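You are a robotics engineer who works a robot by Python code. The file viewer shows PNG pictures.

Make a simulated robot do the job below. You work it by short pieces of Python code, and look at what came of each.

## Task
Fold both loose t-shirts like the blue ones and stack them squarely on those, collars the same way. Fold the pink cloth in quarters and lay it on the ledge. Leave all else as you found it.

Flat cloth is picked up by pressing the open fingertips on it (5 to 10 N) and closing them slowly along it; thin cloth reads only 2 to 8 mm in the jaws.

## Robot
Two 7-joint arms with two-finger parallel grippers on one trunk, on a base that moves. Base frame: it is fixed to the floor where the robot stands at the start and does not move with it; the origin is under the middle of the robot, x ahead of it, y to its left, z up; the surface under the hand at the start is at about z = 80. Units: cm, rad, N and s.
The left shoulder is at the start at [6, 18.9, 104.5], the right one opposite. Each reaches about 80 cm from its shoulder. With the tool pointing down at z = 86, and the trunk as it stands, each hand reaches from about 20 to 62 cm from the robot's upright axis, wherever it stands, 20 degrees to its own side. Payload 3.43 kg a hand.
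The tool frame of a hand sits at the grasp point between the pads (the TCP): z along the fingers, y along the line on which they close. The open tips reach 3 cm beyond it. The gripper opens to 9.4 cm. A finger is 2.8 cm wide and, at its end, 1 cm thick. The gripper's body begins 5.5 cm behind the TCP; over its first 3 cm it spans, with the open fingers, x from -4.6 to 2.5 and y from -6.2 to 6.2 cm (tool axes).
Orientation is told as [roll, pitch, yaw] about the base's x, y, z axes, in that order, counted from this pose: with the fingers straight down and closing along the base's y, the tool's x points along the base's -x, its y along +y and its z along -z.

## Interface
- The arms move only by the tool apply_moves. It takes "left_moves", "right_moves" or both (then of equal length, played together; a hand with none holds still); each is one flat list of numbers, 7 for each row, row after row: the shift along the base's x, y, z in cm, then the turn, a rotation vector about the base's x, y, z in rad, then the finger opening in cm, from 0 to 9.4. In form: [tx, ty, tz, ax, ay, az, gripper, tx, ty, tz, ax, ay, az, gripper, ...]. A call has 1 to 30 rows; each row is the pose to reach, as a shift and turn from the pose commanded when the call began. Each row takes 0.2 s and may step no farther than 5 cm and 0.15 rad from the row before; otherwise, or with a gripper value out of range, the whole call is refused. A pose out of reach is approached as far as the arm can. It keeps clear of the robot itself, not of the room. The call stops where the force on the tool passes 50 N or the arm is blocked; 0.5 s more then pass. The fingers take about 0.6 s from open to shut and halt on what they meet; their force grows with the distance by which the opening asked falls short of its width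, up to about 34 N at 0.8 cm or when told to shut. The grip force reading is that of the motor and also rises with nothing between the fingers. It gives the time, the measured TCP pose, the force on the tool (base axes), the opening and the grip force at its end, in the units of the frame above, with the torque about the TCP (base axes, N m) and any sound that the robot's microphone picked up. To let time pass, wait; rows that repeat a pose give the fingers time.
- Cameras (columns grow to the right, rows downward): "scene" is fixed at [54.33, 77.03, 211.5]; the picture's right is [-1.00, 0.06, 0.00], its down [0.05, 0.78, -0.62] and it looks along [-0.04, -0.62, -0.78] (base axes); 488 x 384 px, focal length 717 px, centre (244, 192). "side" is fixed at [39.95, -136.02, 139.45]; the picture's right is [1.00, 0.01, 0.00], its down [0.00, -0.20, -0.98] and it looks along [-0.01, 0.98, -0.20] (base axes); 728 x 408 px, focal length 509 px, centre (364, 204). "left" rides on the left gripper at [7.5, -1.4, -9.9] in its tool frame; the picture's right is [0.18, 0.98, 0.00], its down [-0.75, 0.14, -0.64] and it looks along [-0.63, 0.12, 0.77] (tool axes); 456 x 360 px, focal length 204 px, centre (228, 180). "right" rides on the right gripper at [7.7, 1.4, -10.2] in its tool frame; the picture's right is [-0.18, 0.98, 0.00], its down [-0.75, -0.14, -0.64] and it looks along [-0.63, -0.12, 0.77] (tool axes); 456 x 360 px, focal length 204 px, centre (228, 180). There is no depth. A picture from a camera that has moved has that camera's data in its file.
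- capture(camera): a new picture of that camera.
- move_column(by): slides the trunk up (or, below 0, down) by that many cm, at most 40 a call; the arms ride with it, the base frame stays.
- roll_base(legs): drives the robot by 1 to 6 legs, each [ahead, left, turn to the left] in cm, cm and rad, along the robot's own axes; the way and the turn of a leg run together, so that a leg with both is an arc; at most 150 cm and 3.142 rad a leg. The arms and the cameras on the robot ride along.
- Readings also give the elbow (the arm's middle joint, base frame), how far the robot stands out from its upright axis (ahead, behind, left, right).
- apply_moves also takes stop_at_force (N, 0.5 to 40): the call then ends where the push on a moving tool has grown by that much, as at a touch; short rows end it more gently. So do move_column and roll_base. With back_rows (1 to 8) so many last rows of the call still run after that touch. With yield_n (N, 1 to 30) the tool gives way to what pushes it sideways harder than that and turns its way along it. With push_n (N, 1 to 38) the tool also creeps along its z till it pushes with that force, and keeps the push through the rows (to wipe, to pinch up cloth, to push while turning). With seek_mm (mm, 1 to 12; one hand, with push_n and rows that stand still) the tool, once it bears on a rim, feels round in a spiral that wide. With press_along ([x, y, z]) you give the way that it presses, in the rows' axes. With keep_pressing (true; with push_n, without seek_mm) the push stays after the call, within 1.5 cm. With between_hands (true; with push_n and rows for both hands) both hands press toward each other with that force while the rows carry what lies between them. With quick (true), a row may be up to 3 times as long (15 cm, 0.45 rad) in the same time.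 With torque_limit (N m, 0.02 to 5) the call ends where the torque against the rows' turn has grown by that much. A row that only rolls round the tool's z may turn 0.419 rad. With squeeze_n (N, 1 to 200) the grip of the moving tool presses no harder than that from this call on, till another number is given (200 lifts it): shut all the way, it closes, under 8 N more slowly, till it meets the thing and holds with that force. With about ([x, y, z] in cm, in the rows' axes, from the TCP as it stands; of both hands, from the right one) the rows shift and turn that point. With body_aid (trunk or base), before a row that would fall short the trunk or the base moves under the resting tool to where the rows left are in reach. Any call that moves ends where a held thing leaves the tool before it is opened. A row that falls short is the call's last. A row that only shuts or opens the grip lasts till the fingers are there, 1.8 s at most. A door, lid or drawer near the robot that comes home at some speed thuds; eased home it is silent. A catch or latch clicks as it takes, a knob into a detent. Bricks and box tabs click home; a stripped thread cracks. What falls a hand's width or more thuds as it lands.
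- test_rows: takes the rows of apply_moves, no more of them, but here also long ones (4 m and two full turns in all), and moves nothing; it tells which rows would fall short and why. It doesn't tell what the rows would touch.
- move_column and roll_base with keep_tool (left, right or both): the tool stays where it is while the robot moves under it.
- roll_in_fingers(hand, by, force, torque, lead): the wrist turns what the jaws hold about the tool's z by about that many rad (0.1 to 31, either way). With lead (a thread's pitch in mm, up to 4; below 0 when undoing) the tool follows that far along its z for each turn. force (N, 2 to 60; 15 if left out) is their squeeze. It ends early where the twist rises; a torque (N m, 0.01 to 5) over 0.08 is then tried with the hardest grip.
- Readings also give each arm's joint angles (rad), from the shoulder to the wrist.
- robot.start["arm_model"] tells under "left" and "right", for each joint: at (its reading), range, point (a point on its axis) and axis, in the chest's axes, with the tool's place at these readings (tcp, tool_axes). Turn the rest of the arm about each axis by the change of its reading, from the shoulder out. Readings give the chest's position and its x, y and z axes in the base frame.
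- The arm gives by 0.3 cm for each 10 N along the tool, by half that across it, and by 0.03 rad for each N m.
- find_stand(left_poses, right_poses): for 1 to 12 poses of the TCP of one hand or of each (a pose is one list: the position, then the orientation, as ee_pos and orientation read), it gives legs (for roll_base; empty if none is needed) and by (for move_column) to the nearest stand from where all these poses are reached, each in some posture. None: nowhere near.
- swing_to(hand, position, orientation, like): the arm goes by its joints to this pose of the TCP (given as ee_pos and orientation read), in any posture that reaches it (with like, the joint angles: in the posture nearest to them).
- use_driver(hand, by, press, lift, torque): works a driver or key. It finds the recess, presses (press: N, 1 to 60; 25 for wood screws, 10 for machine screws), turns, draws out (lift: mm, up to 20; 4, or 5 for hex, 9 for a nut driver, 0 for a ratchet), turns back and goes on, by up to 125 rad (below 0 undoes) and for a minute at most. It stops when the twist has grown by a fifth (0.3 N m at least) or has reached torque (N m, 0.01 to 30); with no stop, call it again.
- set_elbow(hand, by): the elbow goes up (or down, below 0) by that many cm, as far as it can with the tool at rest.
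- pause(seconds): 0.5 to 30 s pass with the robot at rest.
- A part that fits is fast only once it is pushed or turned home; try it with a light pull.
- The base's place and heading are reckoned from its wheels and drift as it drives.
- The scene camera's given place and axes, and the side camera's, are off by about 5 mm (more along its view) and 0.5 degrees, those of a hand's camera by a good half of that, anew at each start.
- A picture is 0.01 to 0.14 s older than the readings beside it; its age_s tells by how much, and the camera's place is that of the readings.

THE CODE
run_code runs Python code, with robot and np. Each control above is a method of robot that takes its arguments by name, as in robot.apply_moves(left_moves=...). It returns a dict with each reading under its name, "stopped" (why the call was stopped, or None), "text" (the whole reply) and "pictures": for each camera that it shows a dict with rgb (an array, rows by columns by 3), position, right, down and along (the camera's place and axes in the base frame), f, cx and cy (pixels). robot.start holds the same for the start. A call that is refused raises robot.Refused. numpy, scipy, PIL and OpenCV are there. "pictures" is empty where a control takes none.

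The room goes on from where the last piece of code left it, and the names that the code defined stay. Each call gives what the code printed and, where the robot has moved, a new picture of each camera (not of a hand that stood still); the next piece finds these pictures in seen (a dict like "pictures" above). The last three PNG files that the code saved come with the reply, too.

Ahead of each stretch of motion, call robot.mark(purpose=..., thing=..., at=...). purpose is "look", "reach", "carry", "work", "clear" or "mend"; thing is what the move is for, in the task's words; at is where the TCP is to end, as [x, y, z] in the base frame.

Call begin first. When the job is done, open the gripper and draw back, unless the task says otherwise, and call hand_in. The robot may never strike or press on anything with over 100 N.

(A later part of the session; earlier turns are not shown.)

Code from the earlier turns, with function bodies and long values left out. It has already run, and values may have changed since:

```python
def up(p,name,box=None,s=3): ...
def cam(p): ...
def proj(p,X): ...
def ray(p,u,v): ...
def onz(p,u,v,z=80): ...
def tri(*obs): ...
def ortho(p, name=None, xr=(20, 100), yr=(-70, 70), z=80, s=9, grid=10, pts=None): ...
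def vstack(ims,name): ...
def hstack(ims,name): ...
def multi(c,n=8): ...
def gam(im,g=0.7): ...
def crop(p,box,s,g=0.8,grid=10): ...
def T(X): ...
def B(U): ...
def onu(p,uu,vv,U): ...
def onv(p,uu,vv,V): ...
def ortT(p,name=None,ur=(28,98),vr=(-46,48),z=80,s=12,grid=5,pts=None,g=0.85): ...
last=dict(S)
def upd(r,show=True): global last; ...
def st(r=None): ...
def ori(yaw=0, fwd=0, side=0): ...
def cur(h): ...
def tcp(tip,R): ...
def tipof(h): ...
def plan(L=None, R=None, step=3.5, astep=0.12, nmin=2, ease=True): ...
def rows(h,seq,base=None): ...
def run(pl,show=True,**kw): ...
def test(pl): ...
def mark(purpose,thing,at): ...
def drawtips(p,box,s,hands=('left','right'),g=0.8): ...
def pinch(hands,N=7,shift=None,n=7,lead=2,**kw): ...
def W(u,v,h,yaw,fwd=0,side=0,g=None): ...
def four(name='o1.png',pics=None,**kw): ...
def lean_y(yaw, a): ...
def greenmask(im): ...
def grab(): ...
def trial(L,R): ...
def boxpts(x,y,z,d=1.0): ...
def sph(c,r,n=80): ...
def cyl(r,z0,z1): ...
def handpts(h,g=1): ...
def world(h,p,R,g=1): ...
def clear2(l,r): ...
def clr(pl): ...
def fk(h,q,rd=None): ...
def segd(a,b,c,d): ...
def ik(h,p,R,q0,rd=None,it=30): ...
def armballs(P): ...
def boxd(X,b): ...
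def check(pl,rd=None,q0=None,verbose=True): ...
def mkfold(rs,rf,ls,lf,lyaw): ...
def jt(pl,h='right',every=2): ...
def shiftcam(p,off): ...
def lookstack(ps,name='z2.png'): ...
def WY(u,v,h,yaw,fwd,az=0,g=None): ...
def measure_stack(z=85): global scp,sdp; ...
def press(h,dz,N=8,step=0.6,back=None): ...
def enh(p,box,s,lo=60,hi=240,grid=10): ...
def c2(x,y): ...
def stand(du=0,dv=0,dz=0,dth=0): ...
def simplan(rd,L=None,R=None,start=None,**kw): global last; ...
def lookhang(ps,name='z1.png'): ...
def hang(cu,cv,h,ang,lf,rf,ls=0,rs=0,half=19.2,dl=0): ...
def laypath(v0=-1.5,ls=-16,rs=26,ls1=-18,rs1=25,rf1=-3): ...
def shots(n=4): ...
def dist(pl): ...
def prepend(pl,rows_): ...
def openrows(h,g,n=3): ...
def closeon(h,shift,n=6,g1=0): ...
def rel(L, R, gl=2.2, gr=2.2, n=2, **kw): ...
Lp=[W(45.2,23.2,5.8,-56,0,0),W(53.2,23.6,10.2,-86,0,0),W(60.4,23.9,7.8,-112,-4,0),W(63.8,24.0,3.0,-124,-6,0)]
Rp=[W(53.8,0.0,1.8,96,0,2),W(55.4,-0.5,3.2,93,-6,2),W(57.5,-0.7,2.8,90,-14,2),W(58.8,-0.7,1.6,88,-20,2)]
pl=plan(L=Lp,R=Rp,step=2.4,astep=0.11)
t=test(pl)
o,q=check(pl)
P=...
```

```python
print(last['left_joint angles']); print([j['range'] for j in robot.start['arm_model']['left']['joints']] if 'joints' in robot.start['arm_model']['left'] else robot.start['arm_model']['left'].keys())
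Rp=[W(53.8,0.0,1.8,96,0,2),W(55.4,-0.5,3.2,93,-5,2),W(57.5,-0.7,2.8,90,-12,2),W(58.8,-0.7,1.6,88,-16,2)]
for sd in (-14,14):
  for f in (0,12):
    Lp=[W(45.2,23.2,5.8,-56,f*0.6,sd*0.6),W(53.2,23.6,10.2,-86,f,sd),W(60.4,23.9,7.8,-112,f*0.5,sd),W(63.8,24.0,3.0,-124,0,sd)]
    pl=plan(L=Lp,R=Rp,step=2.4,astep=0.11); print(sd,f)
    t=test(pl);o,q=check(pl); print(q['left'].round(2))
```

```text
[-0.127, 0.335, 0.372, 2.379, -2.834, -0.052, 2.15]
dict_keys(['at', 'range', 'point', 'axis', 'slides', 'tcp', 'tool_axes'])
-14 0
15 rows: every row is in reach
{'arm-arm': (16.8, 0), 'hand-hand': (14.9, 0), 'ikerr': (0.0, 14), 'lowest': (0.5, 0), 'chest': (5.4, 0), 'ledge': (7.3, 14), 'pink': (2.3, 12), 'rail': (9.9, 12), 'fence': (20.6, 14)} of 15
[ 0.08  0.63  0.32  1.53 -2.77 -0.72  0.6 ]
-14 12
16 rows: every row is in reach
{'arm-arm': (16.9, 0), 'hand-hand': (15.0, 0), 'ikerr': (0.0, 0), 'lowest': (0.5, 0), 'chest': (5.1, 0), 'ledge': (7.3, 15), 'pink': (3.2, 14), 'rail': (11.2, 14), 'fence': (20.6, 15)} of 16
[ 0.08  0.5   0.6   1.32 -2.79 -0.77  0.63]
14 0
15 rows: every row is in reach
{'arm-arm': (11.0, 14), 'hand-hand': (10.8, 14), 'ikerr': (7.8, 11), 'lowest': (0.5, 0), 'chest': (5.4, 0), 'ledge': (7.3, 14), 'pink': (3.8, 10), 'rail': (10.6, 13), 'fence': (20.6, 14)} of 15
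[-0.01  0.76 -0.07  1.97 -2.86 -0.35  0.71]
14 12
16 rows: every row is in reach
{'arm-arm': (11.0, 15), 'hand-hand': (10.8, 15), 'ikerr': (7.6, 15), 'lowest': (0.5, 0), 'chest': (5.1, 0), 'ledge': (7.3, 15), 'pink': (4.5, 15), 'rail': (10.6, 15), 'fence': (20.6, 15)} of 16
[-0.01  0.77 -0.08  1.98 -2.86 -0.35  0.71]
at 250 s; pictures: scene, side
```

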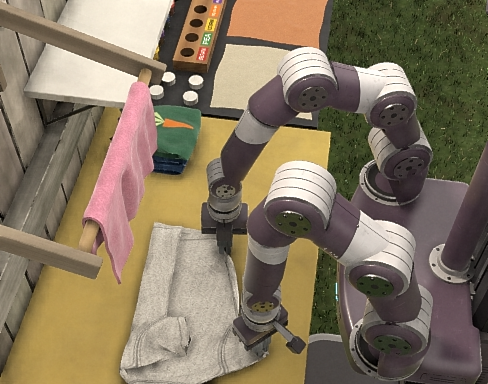

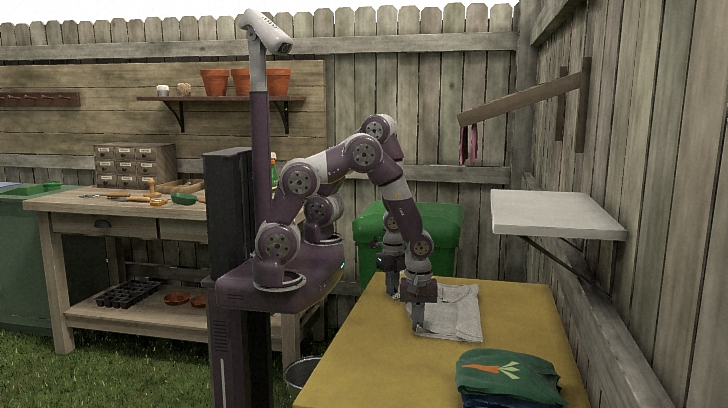

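```python
print(robot.start['arm_model']['left']['range'])
Lp=[W(45.2,23.2,5.8,-56,2,9),W(53.2,23.6,10.2,-86,4,9),W(60.4,23.9,7.8,-112,2,5),W(63.8,24.0,3.0,-124,0,2)]
pl=plan(L=Lp,R=Rp,step=2.4,astep=0.11)
t=test(pl)
q0={'left':np.array([-0.127,0.335,0.372,2.379,-1.0,0.05,0.32])}
o,q=check(pl,q0=q0); print(q['left'].round(2),np.round(o['pink'],1))
if 'every row is in reach' in t['text'] and min(o['hand-hand'])>3 and min(o['pink'])>0.5 and min(o['ledge'])>3:
    mark('work','grey t-shirt near side',[64,24,86])
    r=run(pl); print(last['left_joint angles'])
    P=shots(); enh(P['side'],(380,250,510,350),10,lo=20,hi=220).save('o2.png')
    four(pics=P,ur=(40,80),vr=(-12,43),z=81,s=12)
```

```text
[[-2.25147, 2.25147], [-0.31416, 2.70526], [-0.45379, 1.65806], [0.03491, 2.56563], [-2.86234, 2.86234], [-2.00713, 0.95993], [-3.00197, 3.00197]]
15 rows: every row is in reach
{'arm-arm': (13.3, 4), 'hand-hand': (13.5, 2), 'ikerr': (0.0, 14), 'lowest': (0.5, 0), 'chest': (5.3, 0), 'ledge': (7.3, 14), 'pink': (1.8, 13), 'rail': (9.2, 13), 'fence': (20.6, 14)} of 15
[-0.07  0.85 -0.15  1.81 -0.06  0.64 -2.05] [13.1 13.1 13.1 12.7 12.3 10.5  8.6  7.1  5.6  4.4  3.3  2.5  2.   1.8  1.8]
t 255.1 stopped: None
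  l T [63.85 23.94 85.9 ] dir [ 0.    0.03 -1.  ] y [ 0.83 -0.56 -0.02] F [-0.5   0.41 -0.3 ] gap 0.43 7.7 elb [ 44.81  24.38 126.3 ]
  r T [59.61 -0.85 84.33] dir [-0.27  0.04 -0.96] y [-0.96  0.03  0.27] F [-0.28  0.35 -0.3 ] gap 0.31 34.0 elb [ 45.45  -6.06 122.8 ]
[-0.066, 0.831, -0.141, 1.819, -0.058, 0.632, -2.056]
at 255 s; pictures: scene, right, left, side, o2.png, o1.png
```

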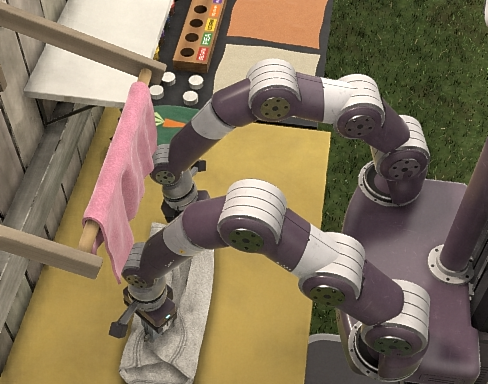

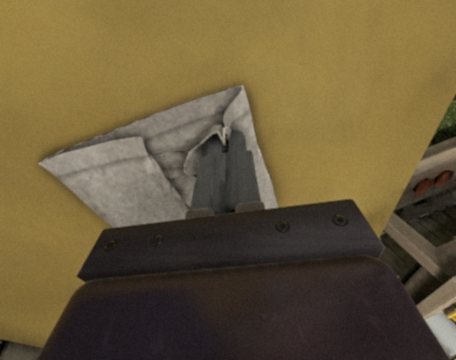

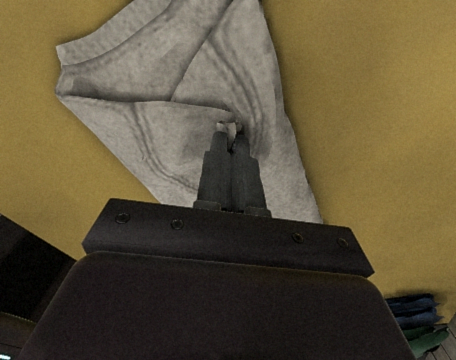

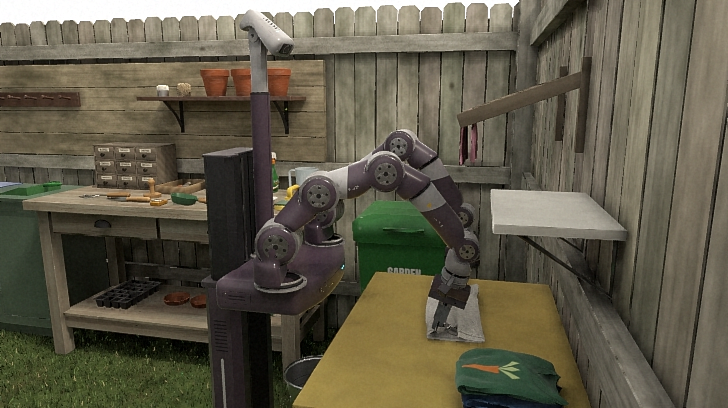

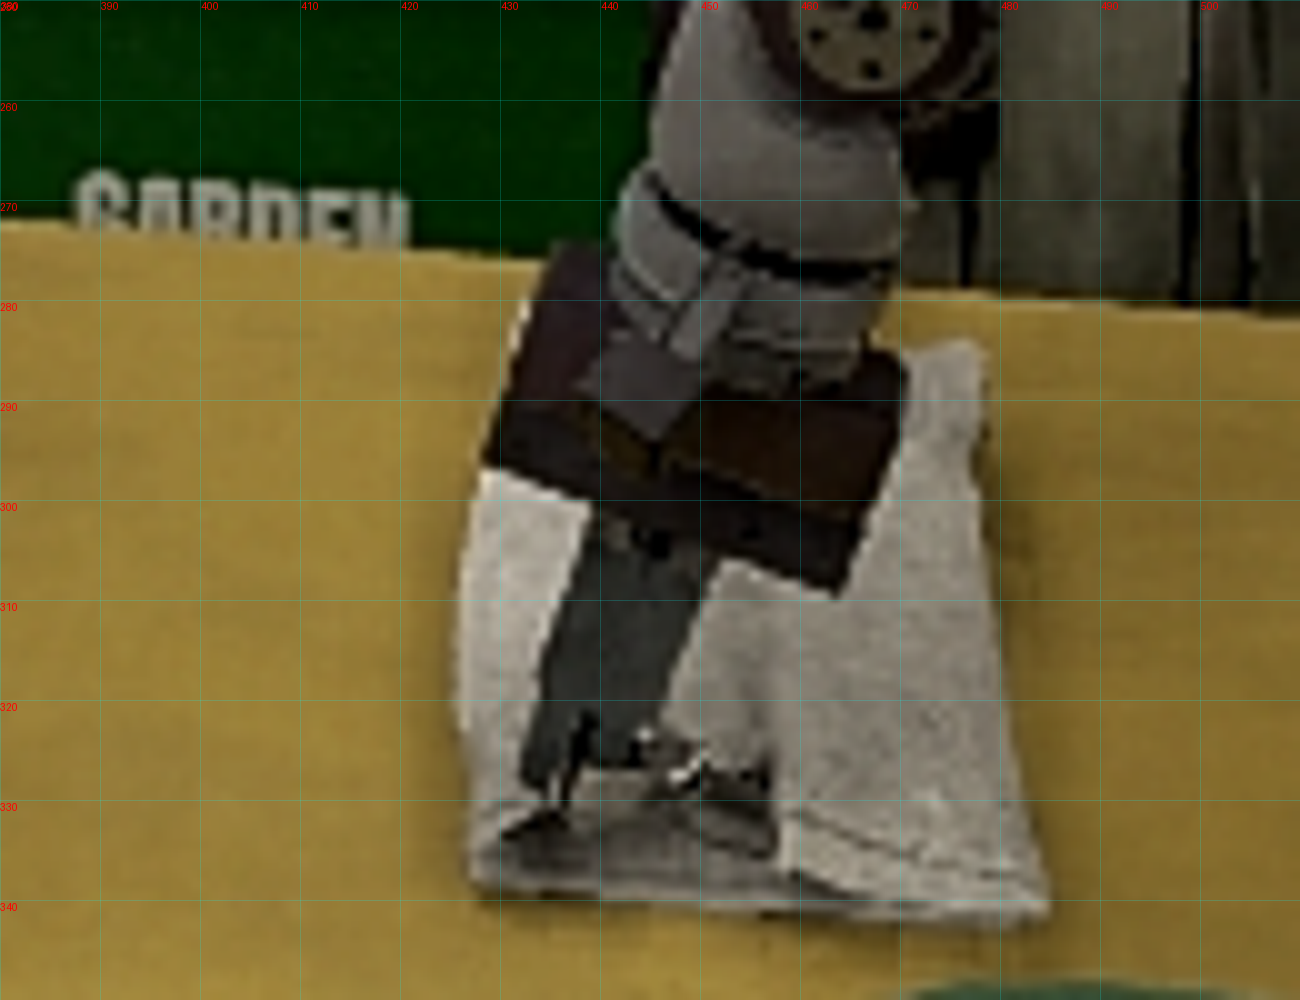

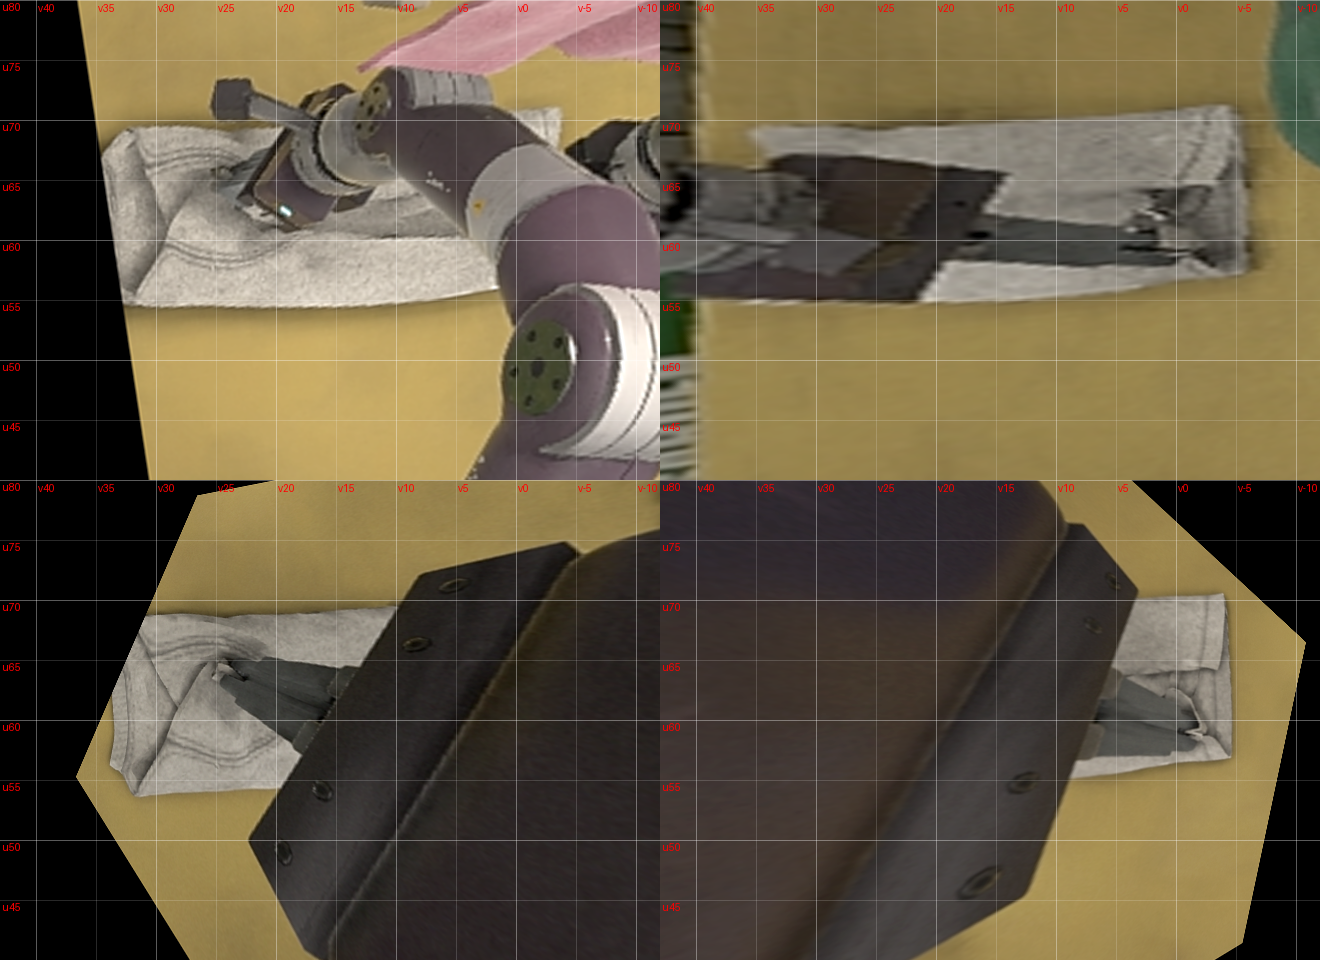

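```python
Lp=[W(65.0,23.4,3.0,-124,2,2,2.4),W(65.4,22,6,-112,8,0,3),W(63.5,13,9.5,-66,14,-4,4),W(62.6,2,9,-18,11,-6,4.4),W(63,-1.5,6.5,0,8,-4,4.4)]
Rp=[W(61.3,-0.7,1.35,88,-10,2,2.4),W(62.6,-1.2,4,86,-2,3,2.6),W(59,-9,8.5,62,4,12,3),W(55.5,-17,10,34,8,24,4),W(55,-19.5,10,20,8,30,4)]
pl=rel(Lp,Rp,step=3.4,astep=0.13,n=2)
t=test(pl);o,q=check(pl); print(np.round(o['hand-hand'],1),np.round(o['pink'],1),q)
if 'every row is in reach' in t['text'] and min(o['hand-hand'])>4 and min(o['pink'])>1 and min(o['ledge'])>3 and min(o['arm-arm'])>4:
    mark('reach','grey t-shirt hem',[62.6,-1.3,89.5])
    r=run(pl)
    P=shots(); enh(P['left'],(100,0,400,220),4.5,lo=30,hi=220).save('o2.png')
    four(pics=P,ur=(45,80),vr=(-12,43),z=81,s=12)
```

```text
21 rows: every row is in reach
{'arm-arm': (15.1, 4), 'hand-hand': (12.0, 20), 'ikerr': (0.0, 6), 'lowest': (0.8, 0), 'chest': (15.7, 19), 'ledge': (6.2, 6), 'pink': (1.6, 6), 'rail': (9.1, 4), 'fence': (20.3, 2)} of 21
[15.  15.  14.5 14.  13.8 13.8 14.1 14.1 14.1 14.2 14.4 14.6 14.6 14.4 14.3 14.4 14.6 14.3 13.3 12.3 12. ] [1.9 1.9 1.7 1.8 1.7 1.6 1.6 1.8 2.2 2.5 2.9 3.2 3.2 3.2 3.2 3.2 3.5 4.  4.5 5.3 5.6] {'left': array([-0.59,  0.88, -0.2 ,  1.65, -0.03,  0.66,  0.61]), 'right': array([ 0.56,  0.31,  0.43,  1.77,  0.67,  0.92, -1.4 ])}
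t 265.5 stopped: None
  l T [62.6  -1.35 89.62] dir [ 0.14 -0.06 -0.99] y [ 0.01  1.   -0.06] F [-0.04  0.2  -0.9 ] gap 4.21 0.1 elb [ 41.14  12.35 125.9 ]
  r T [ 54.62 -21.    92.69] dir [ 0.13  0.5  -0.86] y [-0.38  0.82  0.42] F [-0.26  0.25 -0.7 ] gap 3.82 0.0 elb [ 35.96 -21.37 130.4 ]
at 266 s; pictures: scene, right, left, side, o2.png, o1.png
```

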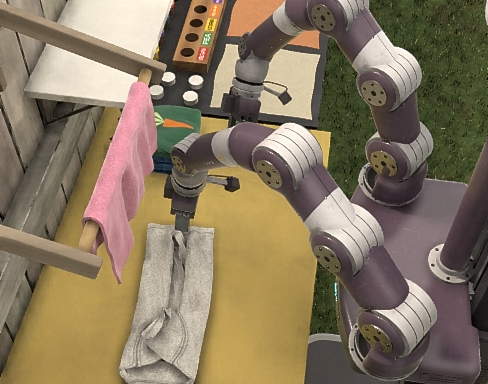

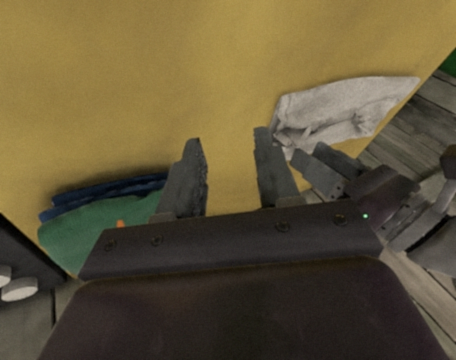

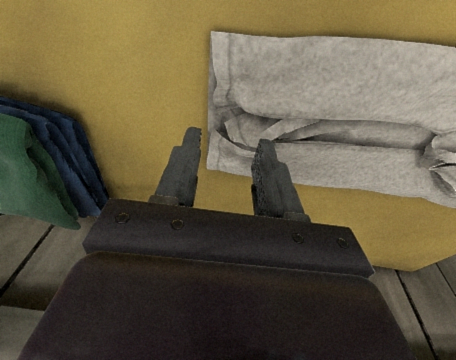

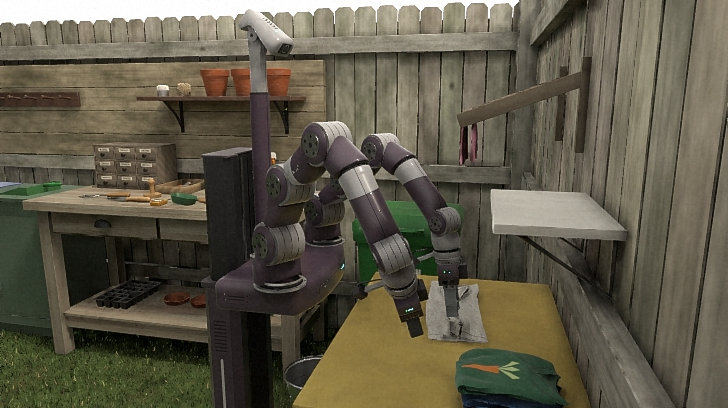

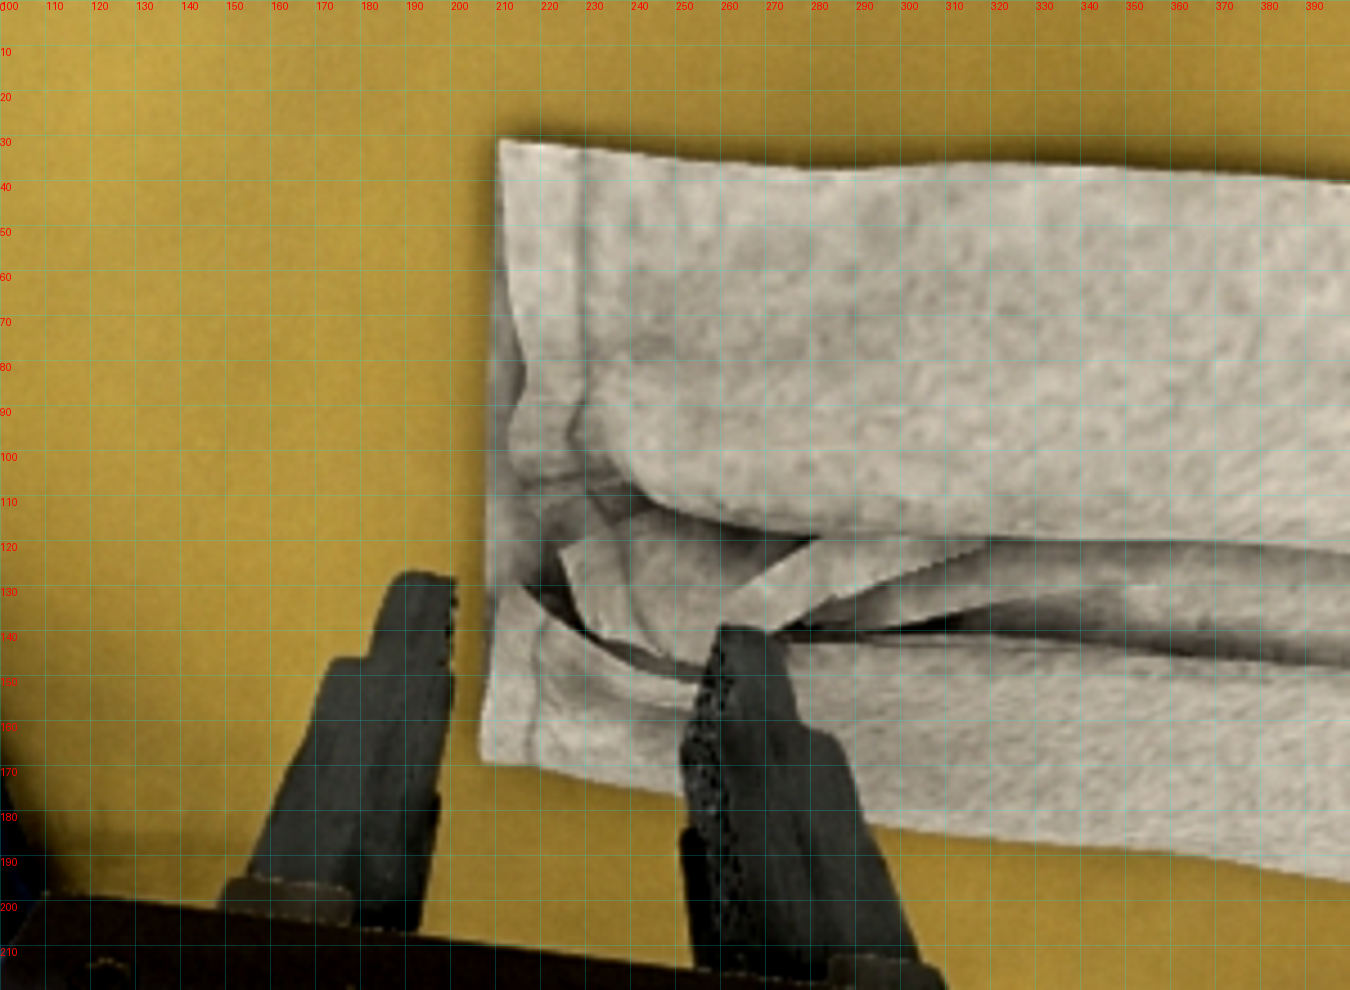

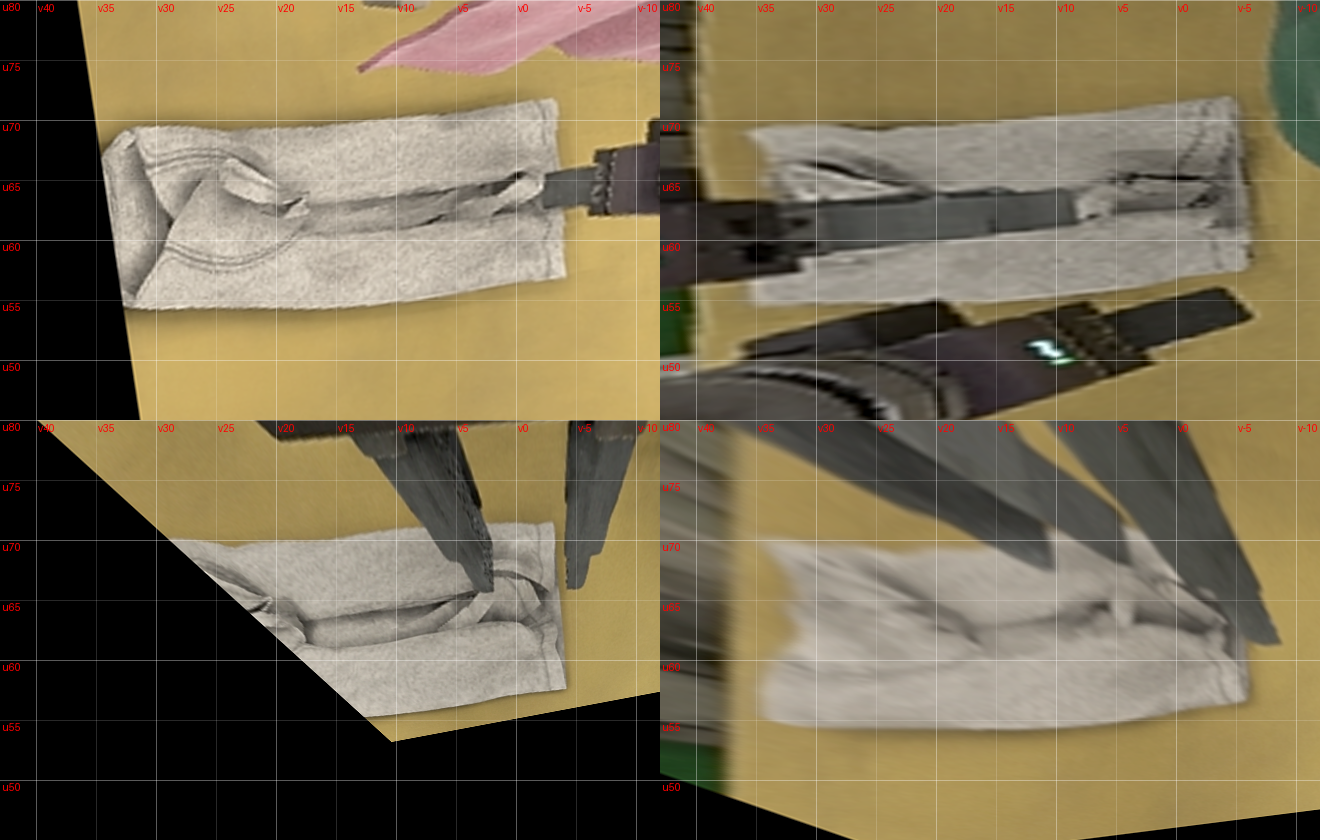

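```python
Lc=P['left']
for px in [(211,31),(208,90),(208,120),(207,168)]: print(px,T(onz(Lc,*px,z=80.3)).round(2))
e=T(onz(Lc,208,115,z=80.3)); print(e)
g=3.8; sd=10
vc=e[1]+0.35+g/2*np.cos(np.radians(sd))
pl=plan(L=[W(63.9,vc-0.1,3.6,3,11,5,g),W(64.2,vc,1.05,4,12,sd,g)],step=2.0,astep=0.1)
t=test(pl);o,q=check(pl); print(q['left'].round(2))
if 'every row is in reach' in t['text'] and min(o['hand-hand'])>4 and min(o['pink'])>1 and min(o['arm-arm'])>4:
    mark('reach','grey t-shirt hem',[63.6,vc-0.5,84])
    r=run(pl)
    a=enh(multi('left',3),(150,70,310,210),4.5,lo=30,hi=220); a.save('o1.png')
```

```text
(211, 31) [57.75 -4.28 80.3 ]
(208, 90) [62.17 -4.05 80.3 ]
(208, 120) [65.2  -3.73 80.3 ]
(207, 168) [71.97 -3.15 80.3 ]
[64.64 -3.79 80.3 ]
4 rows: every row is in reach
{'arm-arm': (10.3, 3), 'hand-hand': (8.9, 3), 'ikerr': (0.0, 3), 'lowest': (0.4, 3), 'chest': (21.3, 0), 'ledge': (8.5, 0), 'pink': (6.5, 0), 'rail': (12.2, 0), 'fence': (23.3, 3)} of 4
[-0.68  1.04 -0.12  1.44 -0.39  0.77  1.03]
t 266.8 stopped: None
  l T [63.57 -2.03 84.11] dir [ 0.21  0.17 -0.96] y [-0.09  0.98  0.15] F [-0.16  0.27 -1.1 ] gap 3.82 0.1 elb [ 42.32   8.2  120.8 ]
  r T [ 54.61 -20.99  92.7 ] dir [ 0.13  0.5  -0.86] y [-0.38  0.82  0.42] F [-0.16  0.27 -0.7 ] gap 3.82 0.0 elb [ 35.96 -21.37 130.4 ]
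at 267 s; pictures: scene, left, side, o1.png
```

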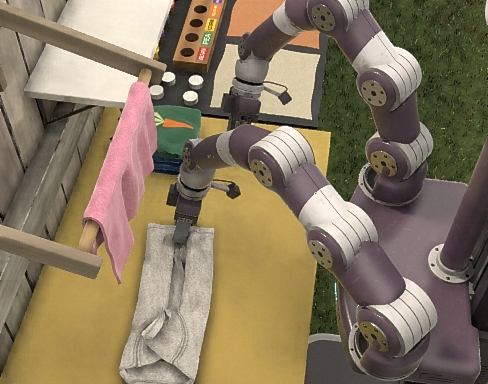

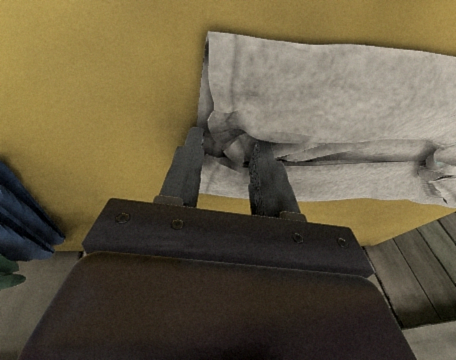

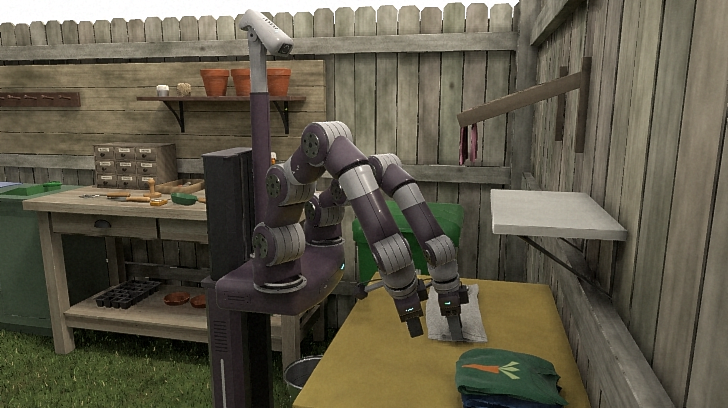

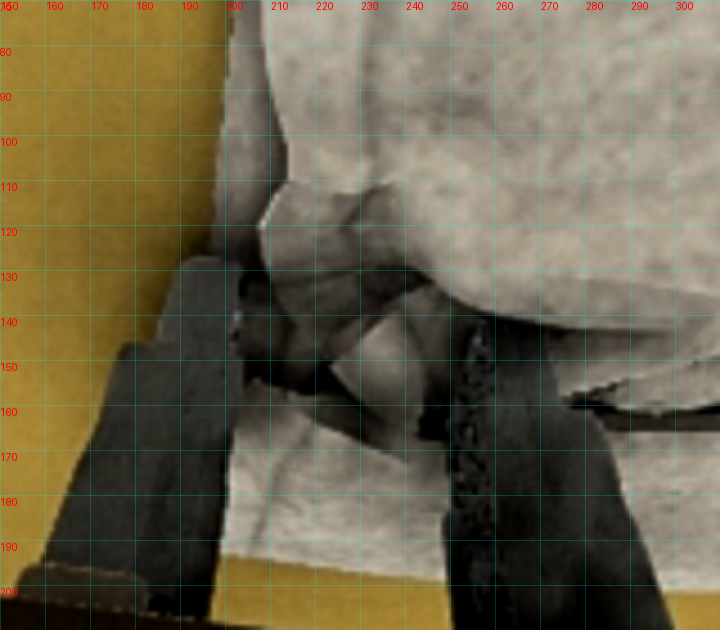

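```python
r=pinch(['left'],N=7,shift={'left':[-0.08,1.3,0]},n=7,lead=3,press_along=[0,0,-1])
print(tipof('left'))
P=shots(3); hstack([enh(P['left'],(150,50,310,210),4.5,lo=30,hi=220),enh(P['side'],(420,305,495,350),9.6,lo=20,hi=210)],'o1.png') if False else None
enh(P['left'],(150,20,330,210),5,lo=30,hi=220).save('o1.png'); enh(P['side'],(420,305,495,350),12,lo=20,hi=210).save('o2.png')
```

```text
t 269.2 stopped: None
  l T [63.53 -0.87 83.59] dir [ 0.21  0.16 -0.96] y [-0.09  0.99  0.15] F [ 0.   -1.94  7.2 ] gap 0.31 33.8 elb [ 42.61   8.76 121.  ]
  r T [ 54.55 -21.    92.74] dir [ 0.13  0.5  -0.86] y [-0.38  0.82  0.42] F [-0.22  0.57 -0.4 ] gap 3.82 0.1 elb [ 35.96 -21.37 130.4 ]
[64.16 -0.38 80.7 ]
at 269 s; pictures: scene, left, side, o1.png, o2.png
```

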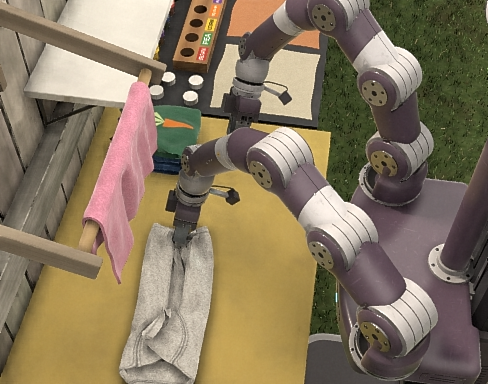

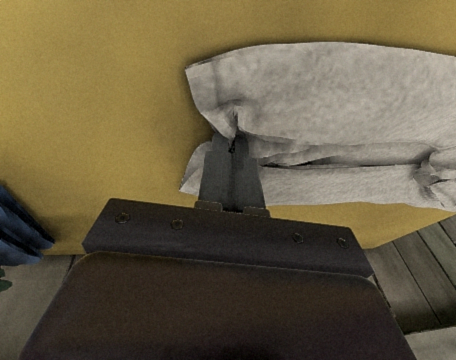

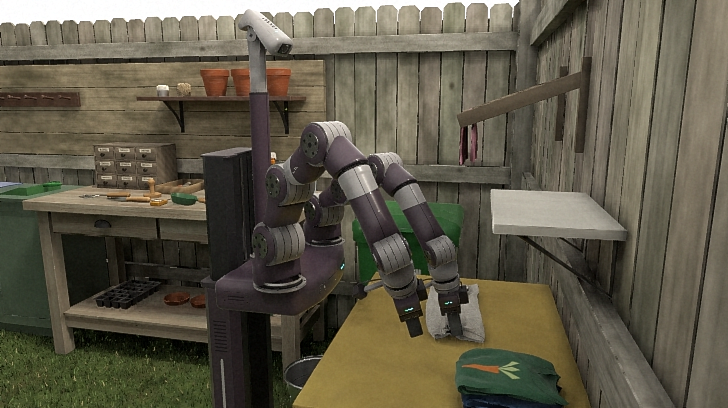

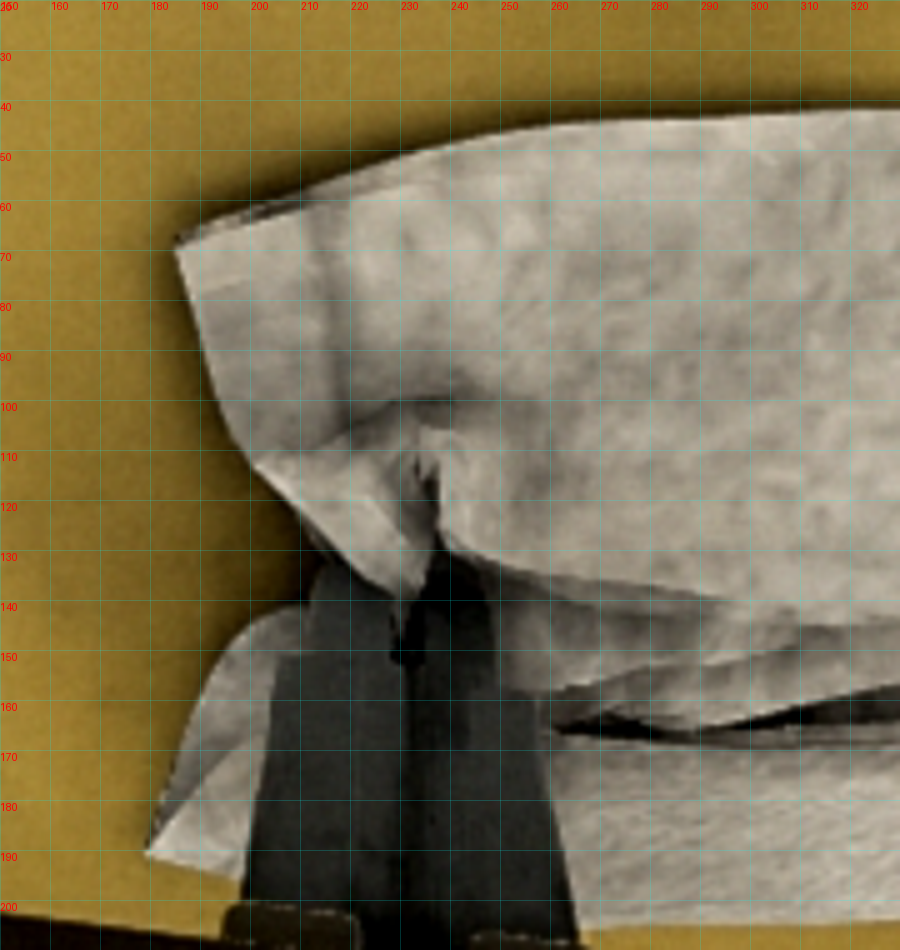

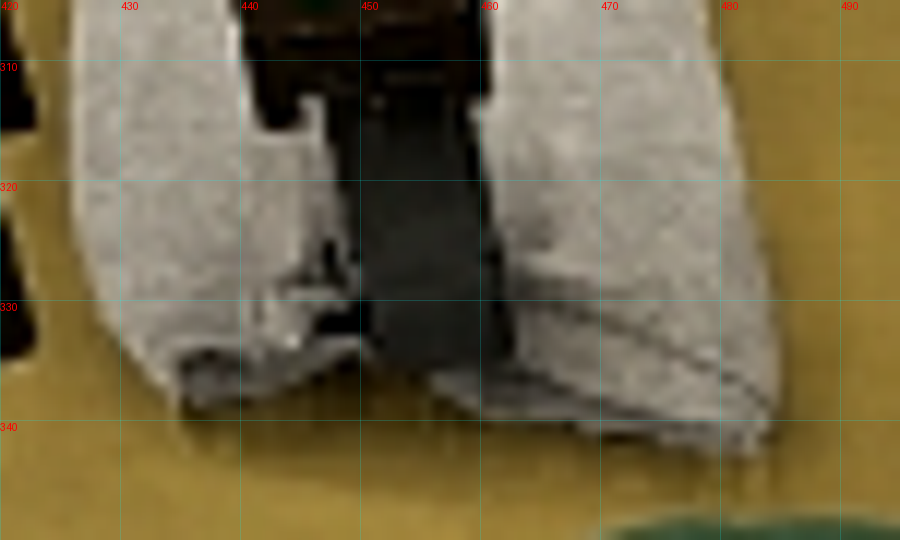

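```python
pl=plan(L=[W(64.1,0.6,4.5,3,13,6),W(63.6,5.5,9,2,15,-2),W(63.1,11,10.8,0,16,-9)],step=2.3,astep=0.1)
t=test(pl);o,q=check(pl)
if 'every row is in reach' in t['text'] and min(o['hand-hand'])>4 and min(o['pink'])>1 and min(o['arm-arm'])>4:
    mark('work','grey t-shirt hem',[62.3,11.5,93.7])
    r=run(pl)
    P=shots(4); enh(P['side'],(405,260,505,345),11,lo=20,hi=210).save('o2.png'); enh(P['right'],(240,40,456,220),5,lo=30,hi=220).save('o3.png')
```

```text
9 rows: every row is in reach
{'arm-arm': (12.1, 0), 'hand-hand': (10.4, 0), 'ikerr': (0.0, 0), 'lowest': (1.3, 0), 'chest': (20.3, 8), 'ledge': (9.9, 2), 'pink': (3.5, 7), 'rail': (11.1, 7), 'fence': (23.4, 0)} of 9
t 271.5 stopped: None
  l T [62.25 11.61 93.39] dir [ 0.28 -0.15 -0.95] y [ 0.02  0.99 -0.15] F [ 0.02 -0.1  -1.3 ] gap 0.27 33.6 elb [ 37.74  20.62 131.9 ]
  r T [ 54.59 -20.97  92.73] dir [ 0.13  0.5  -0.86] y [-0.38  0.82  0.42] F [-0.36  0.23 -1.  ] gap 3.82 0.1 elb [ 35.96 -21.37 130.4 ]
at 272 s; pictures: scene, left, side, o2.png, o3.png
```

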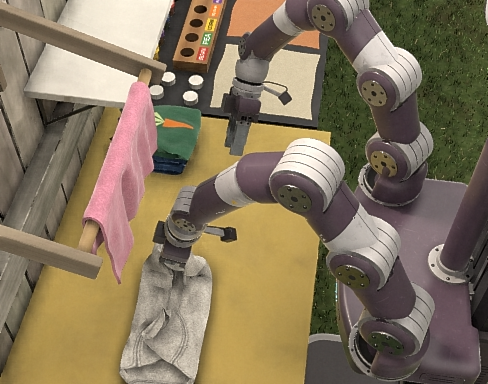

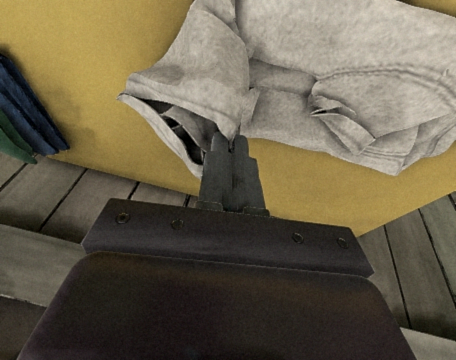

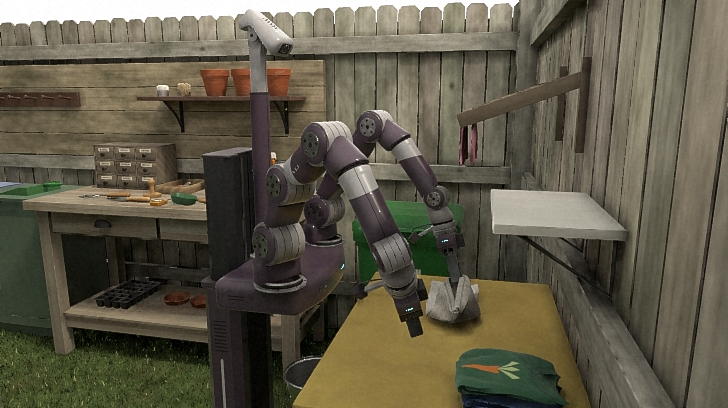

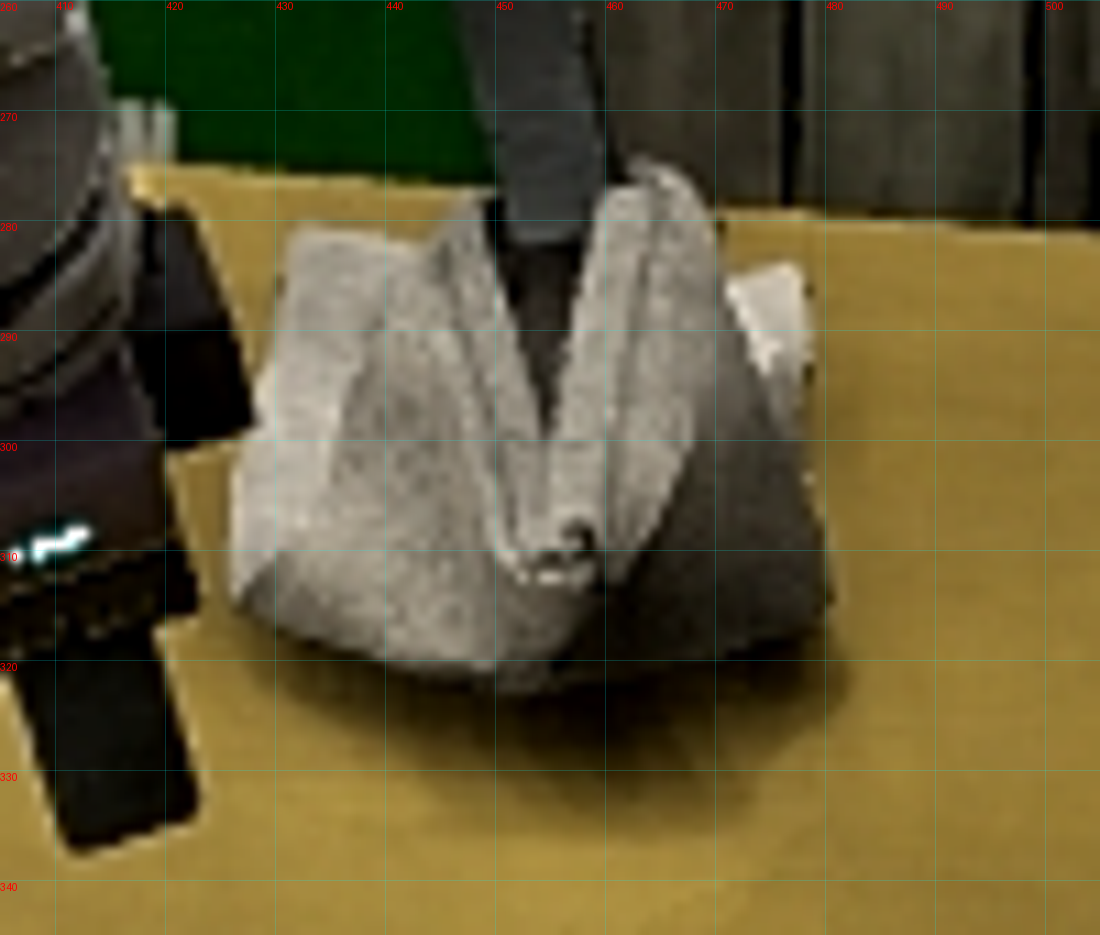

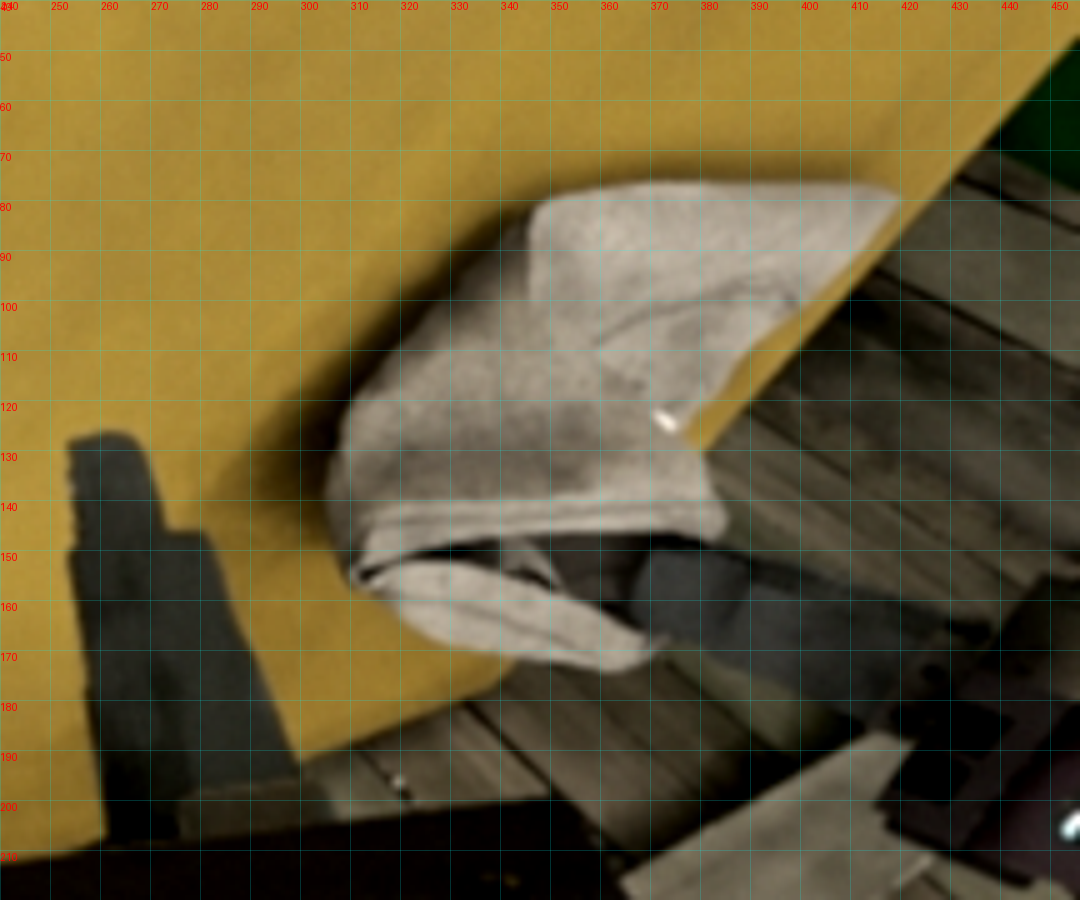

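```python
pl=plan(L=[W(63.6,5.0,9,2,15,-2),W(64.1,-0.2,4.5,3,13,4),W(64.3,-1.8,1.6,4,12,4)],step=2.3,astep=0.1)
t=test(pl);o,q=check(pl)
if 'every row is in reach' in t['text'] and min(o['hand-hand'])>4 and min(o['pink'])>1 and min(o['arm-arm'])>4:
    mark('mend','grey t-shirt hem',[63.7,-2,84.6])
    r=run(pl)
    P=shots(4); enh(P['side'],(405,270,505,350),11,lo=20,hi=210).save('o2.png'); enh(P['left'],(130,0,400,220),4.5,lo=30,hi=220).save('o3.png')
```

```text
9 rows: every row is in reach
{'arm-arm': (12.2, 8), 'hand-hand': (10.0, 8), 'ikerr': (0.0, 8), 'lowest': (1.3, 8), 'chest': (20.2, 0), 'ledge': (9.9, 5), 'pink': (3.7, 1), 'rail': (11.1, 0), 'fence': (23.2, 8)} of 9
t 274.1 stopped: None
  l T [63.69 -1.99 84.58] dir [ 0.2   0.06 -0.98] y [-0.07  1.    0.05] F [-0.2   0.47 -1.4 ] gap 0.27 33.8 elb [ 42.35   9.55 122.01]
  r T [ 54.58 -20.97  92.71] dir [ 0.13  0.5  -0.86] y [-0.38  0.82  0.42] F [-0.08  0.39 -0.6 ] gap 3.82 0.0 elb [ 35.96 -21.37 130.51]
at 274 s; pictures: scene, left, side, o2.png, o3.png
```

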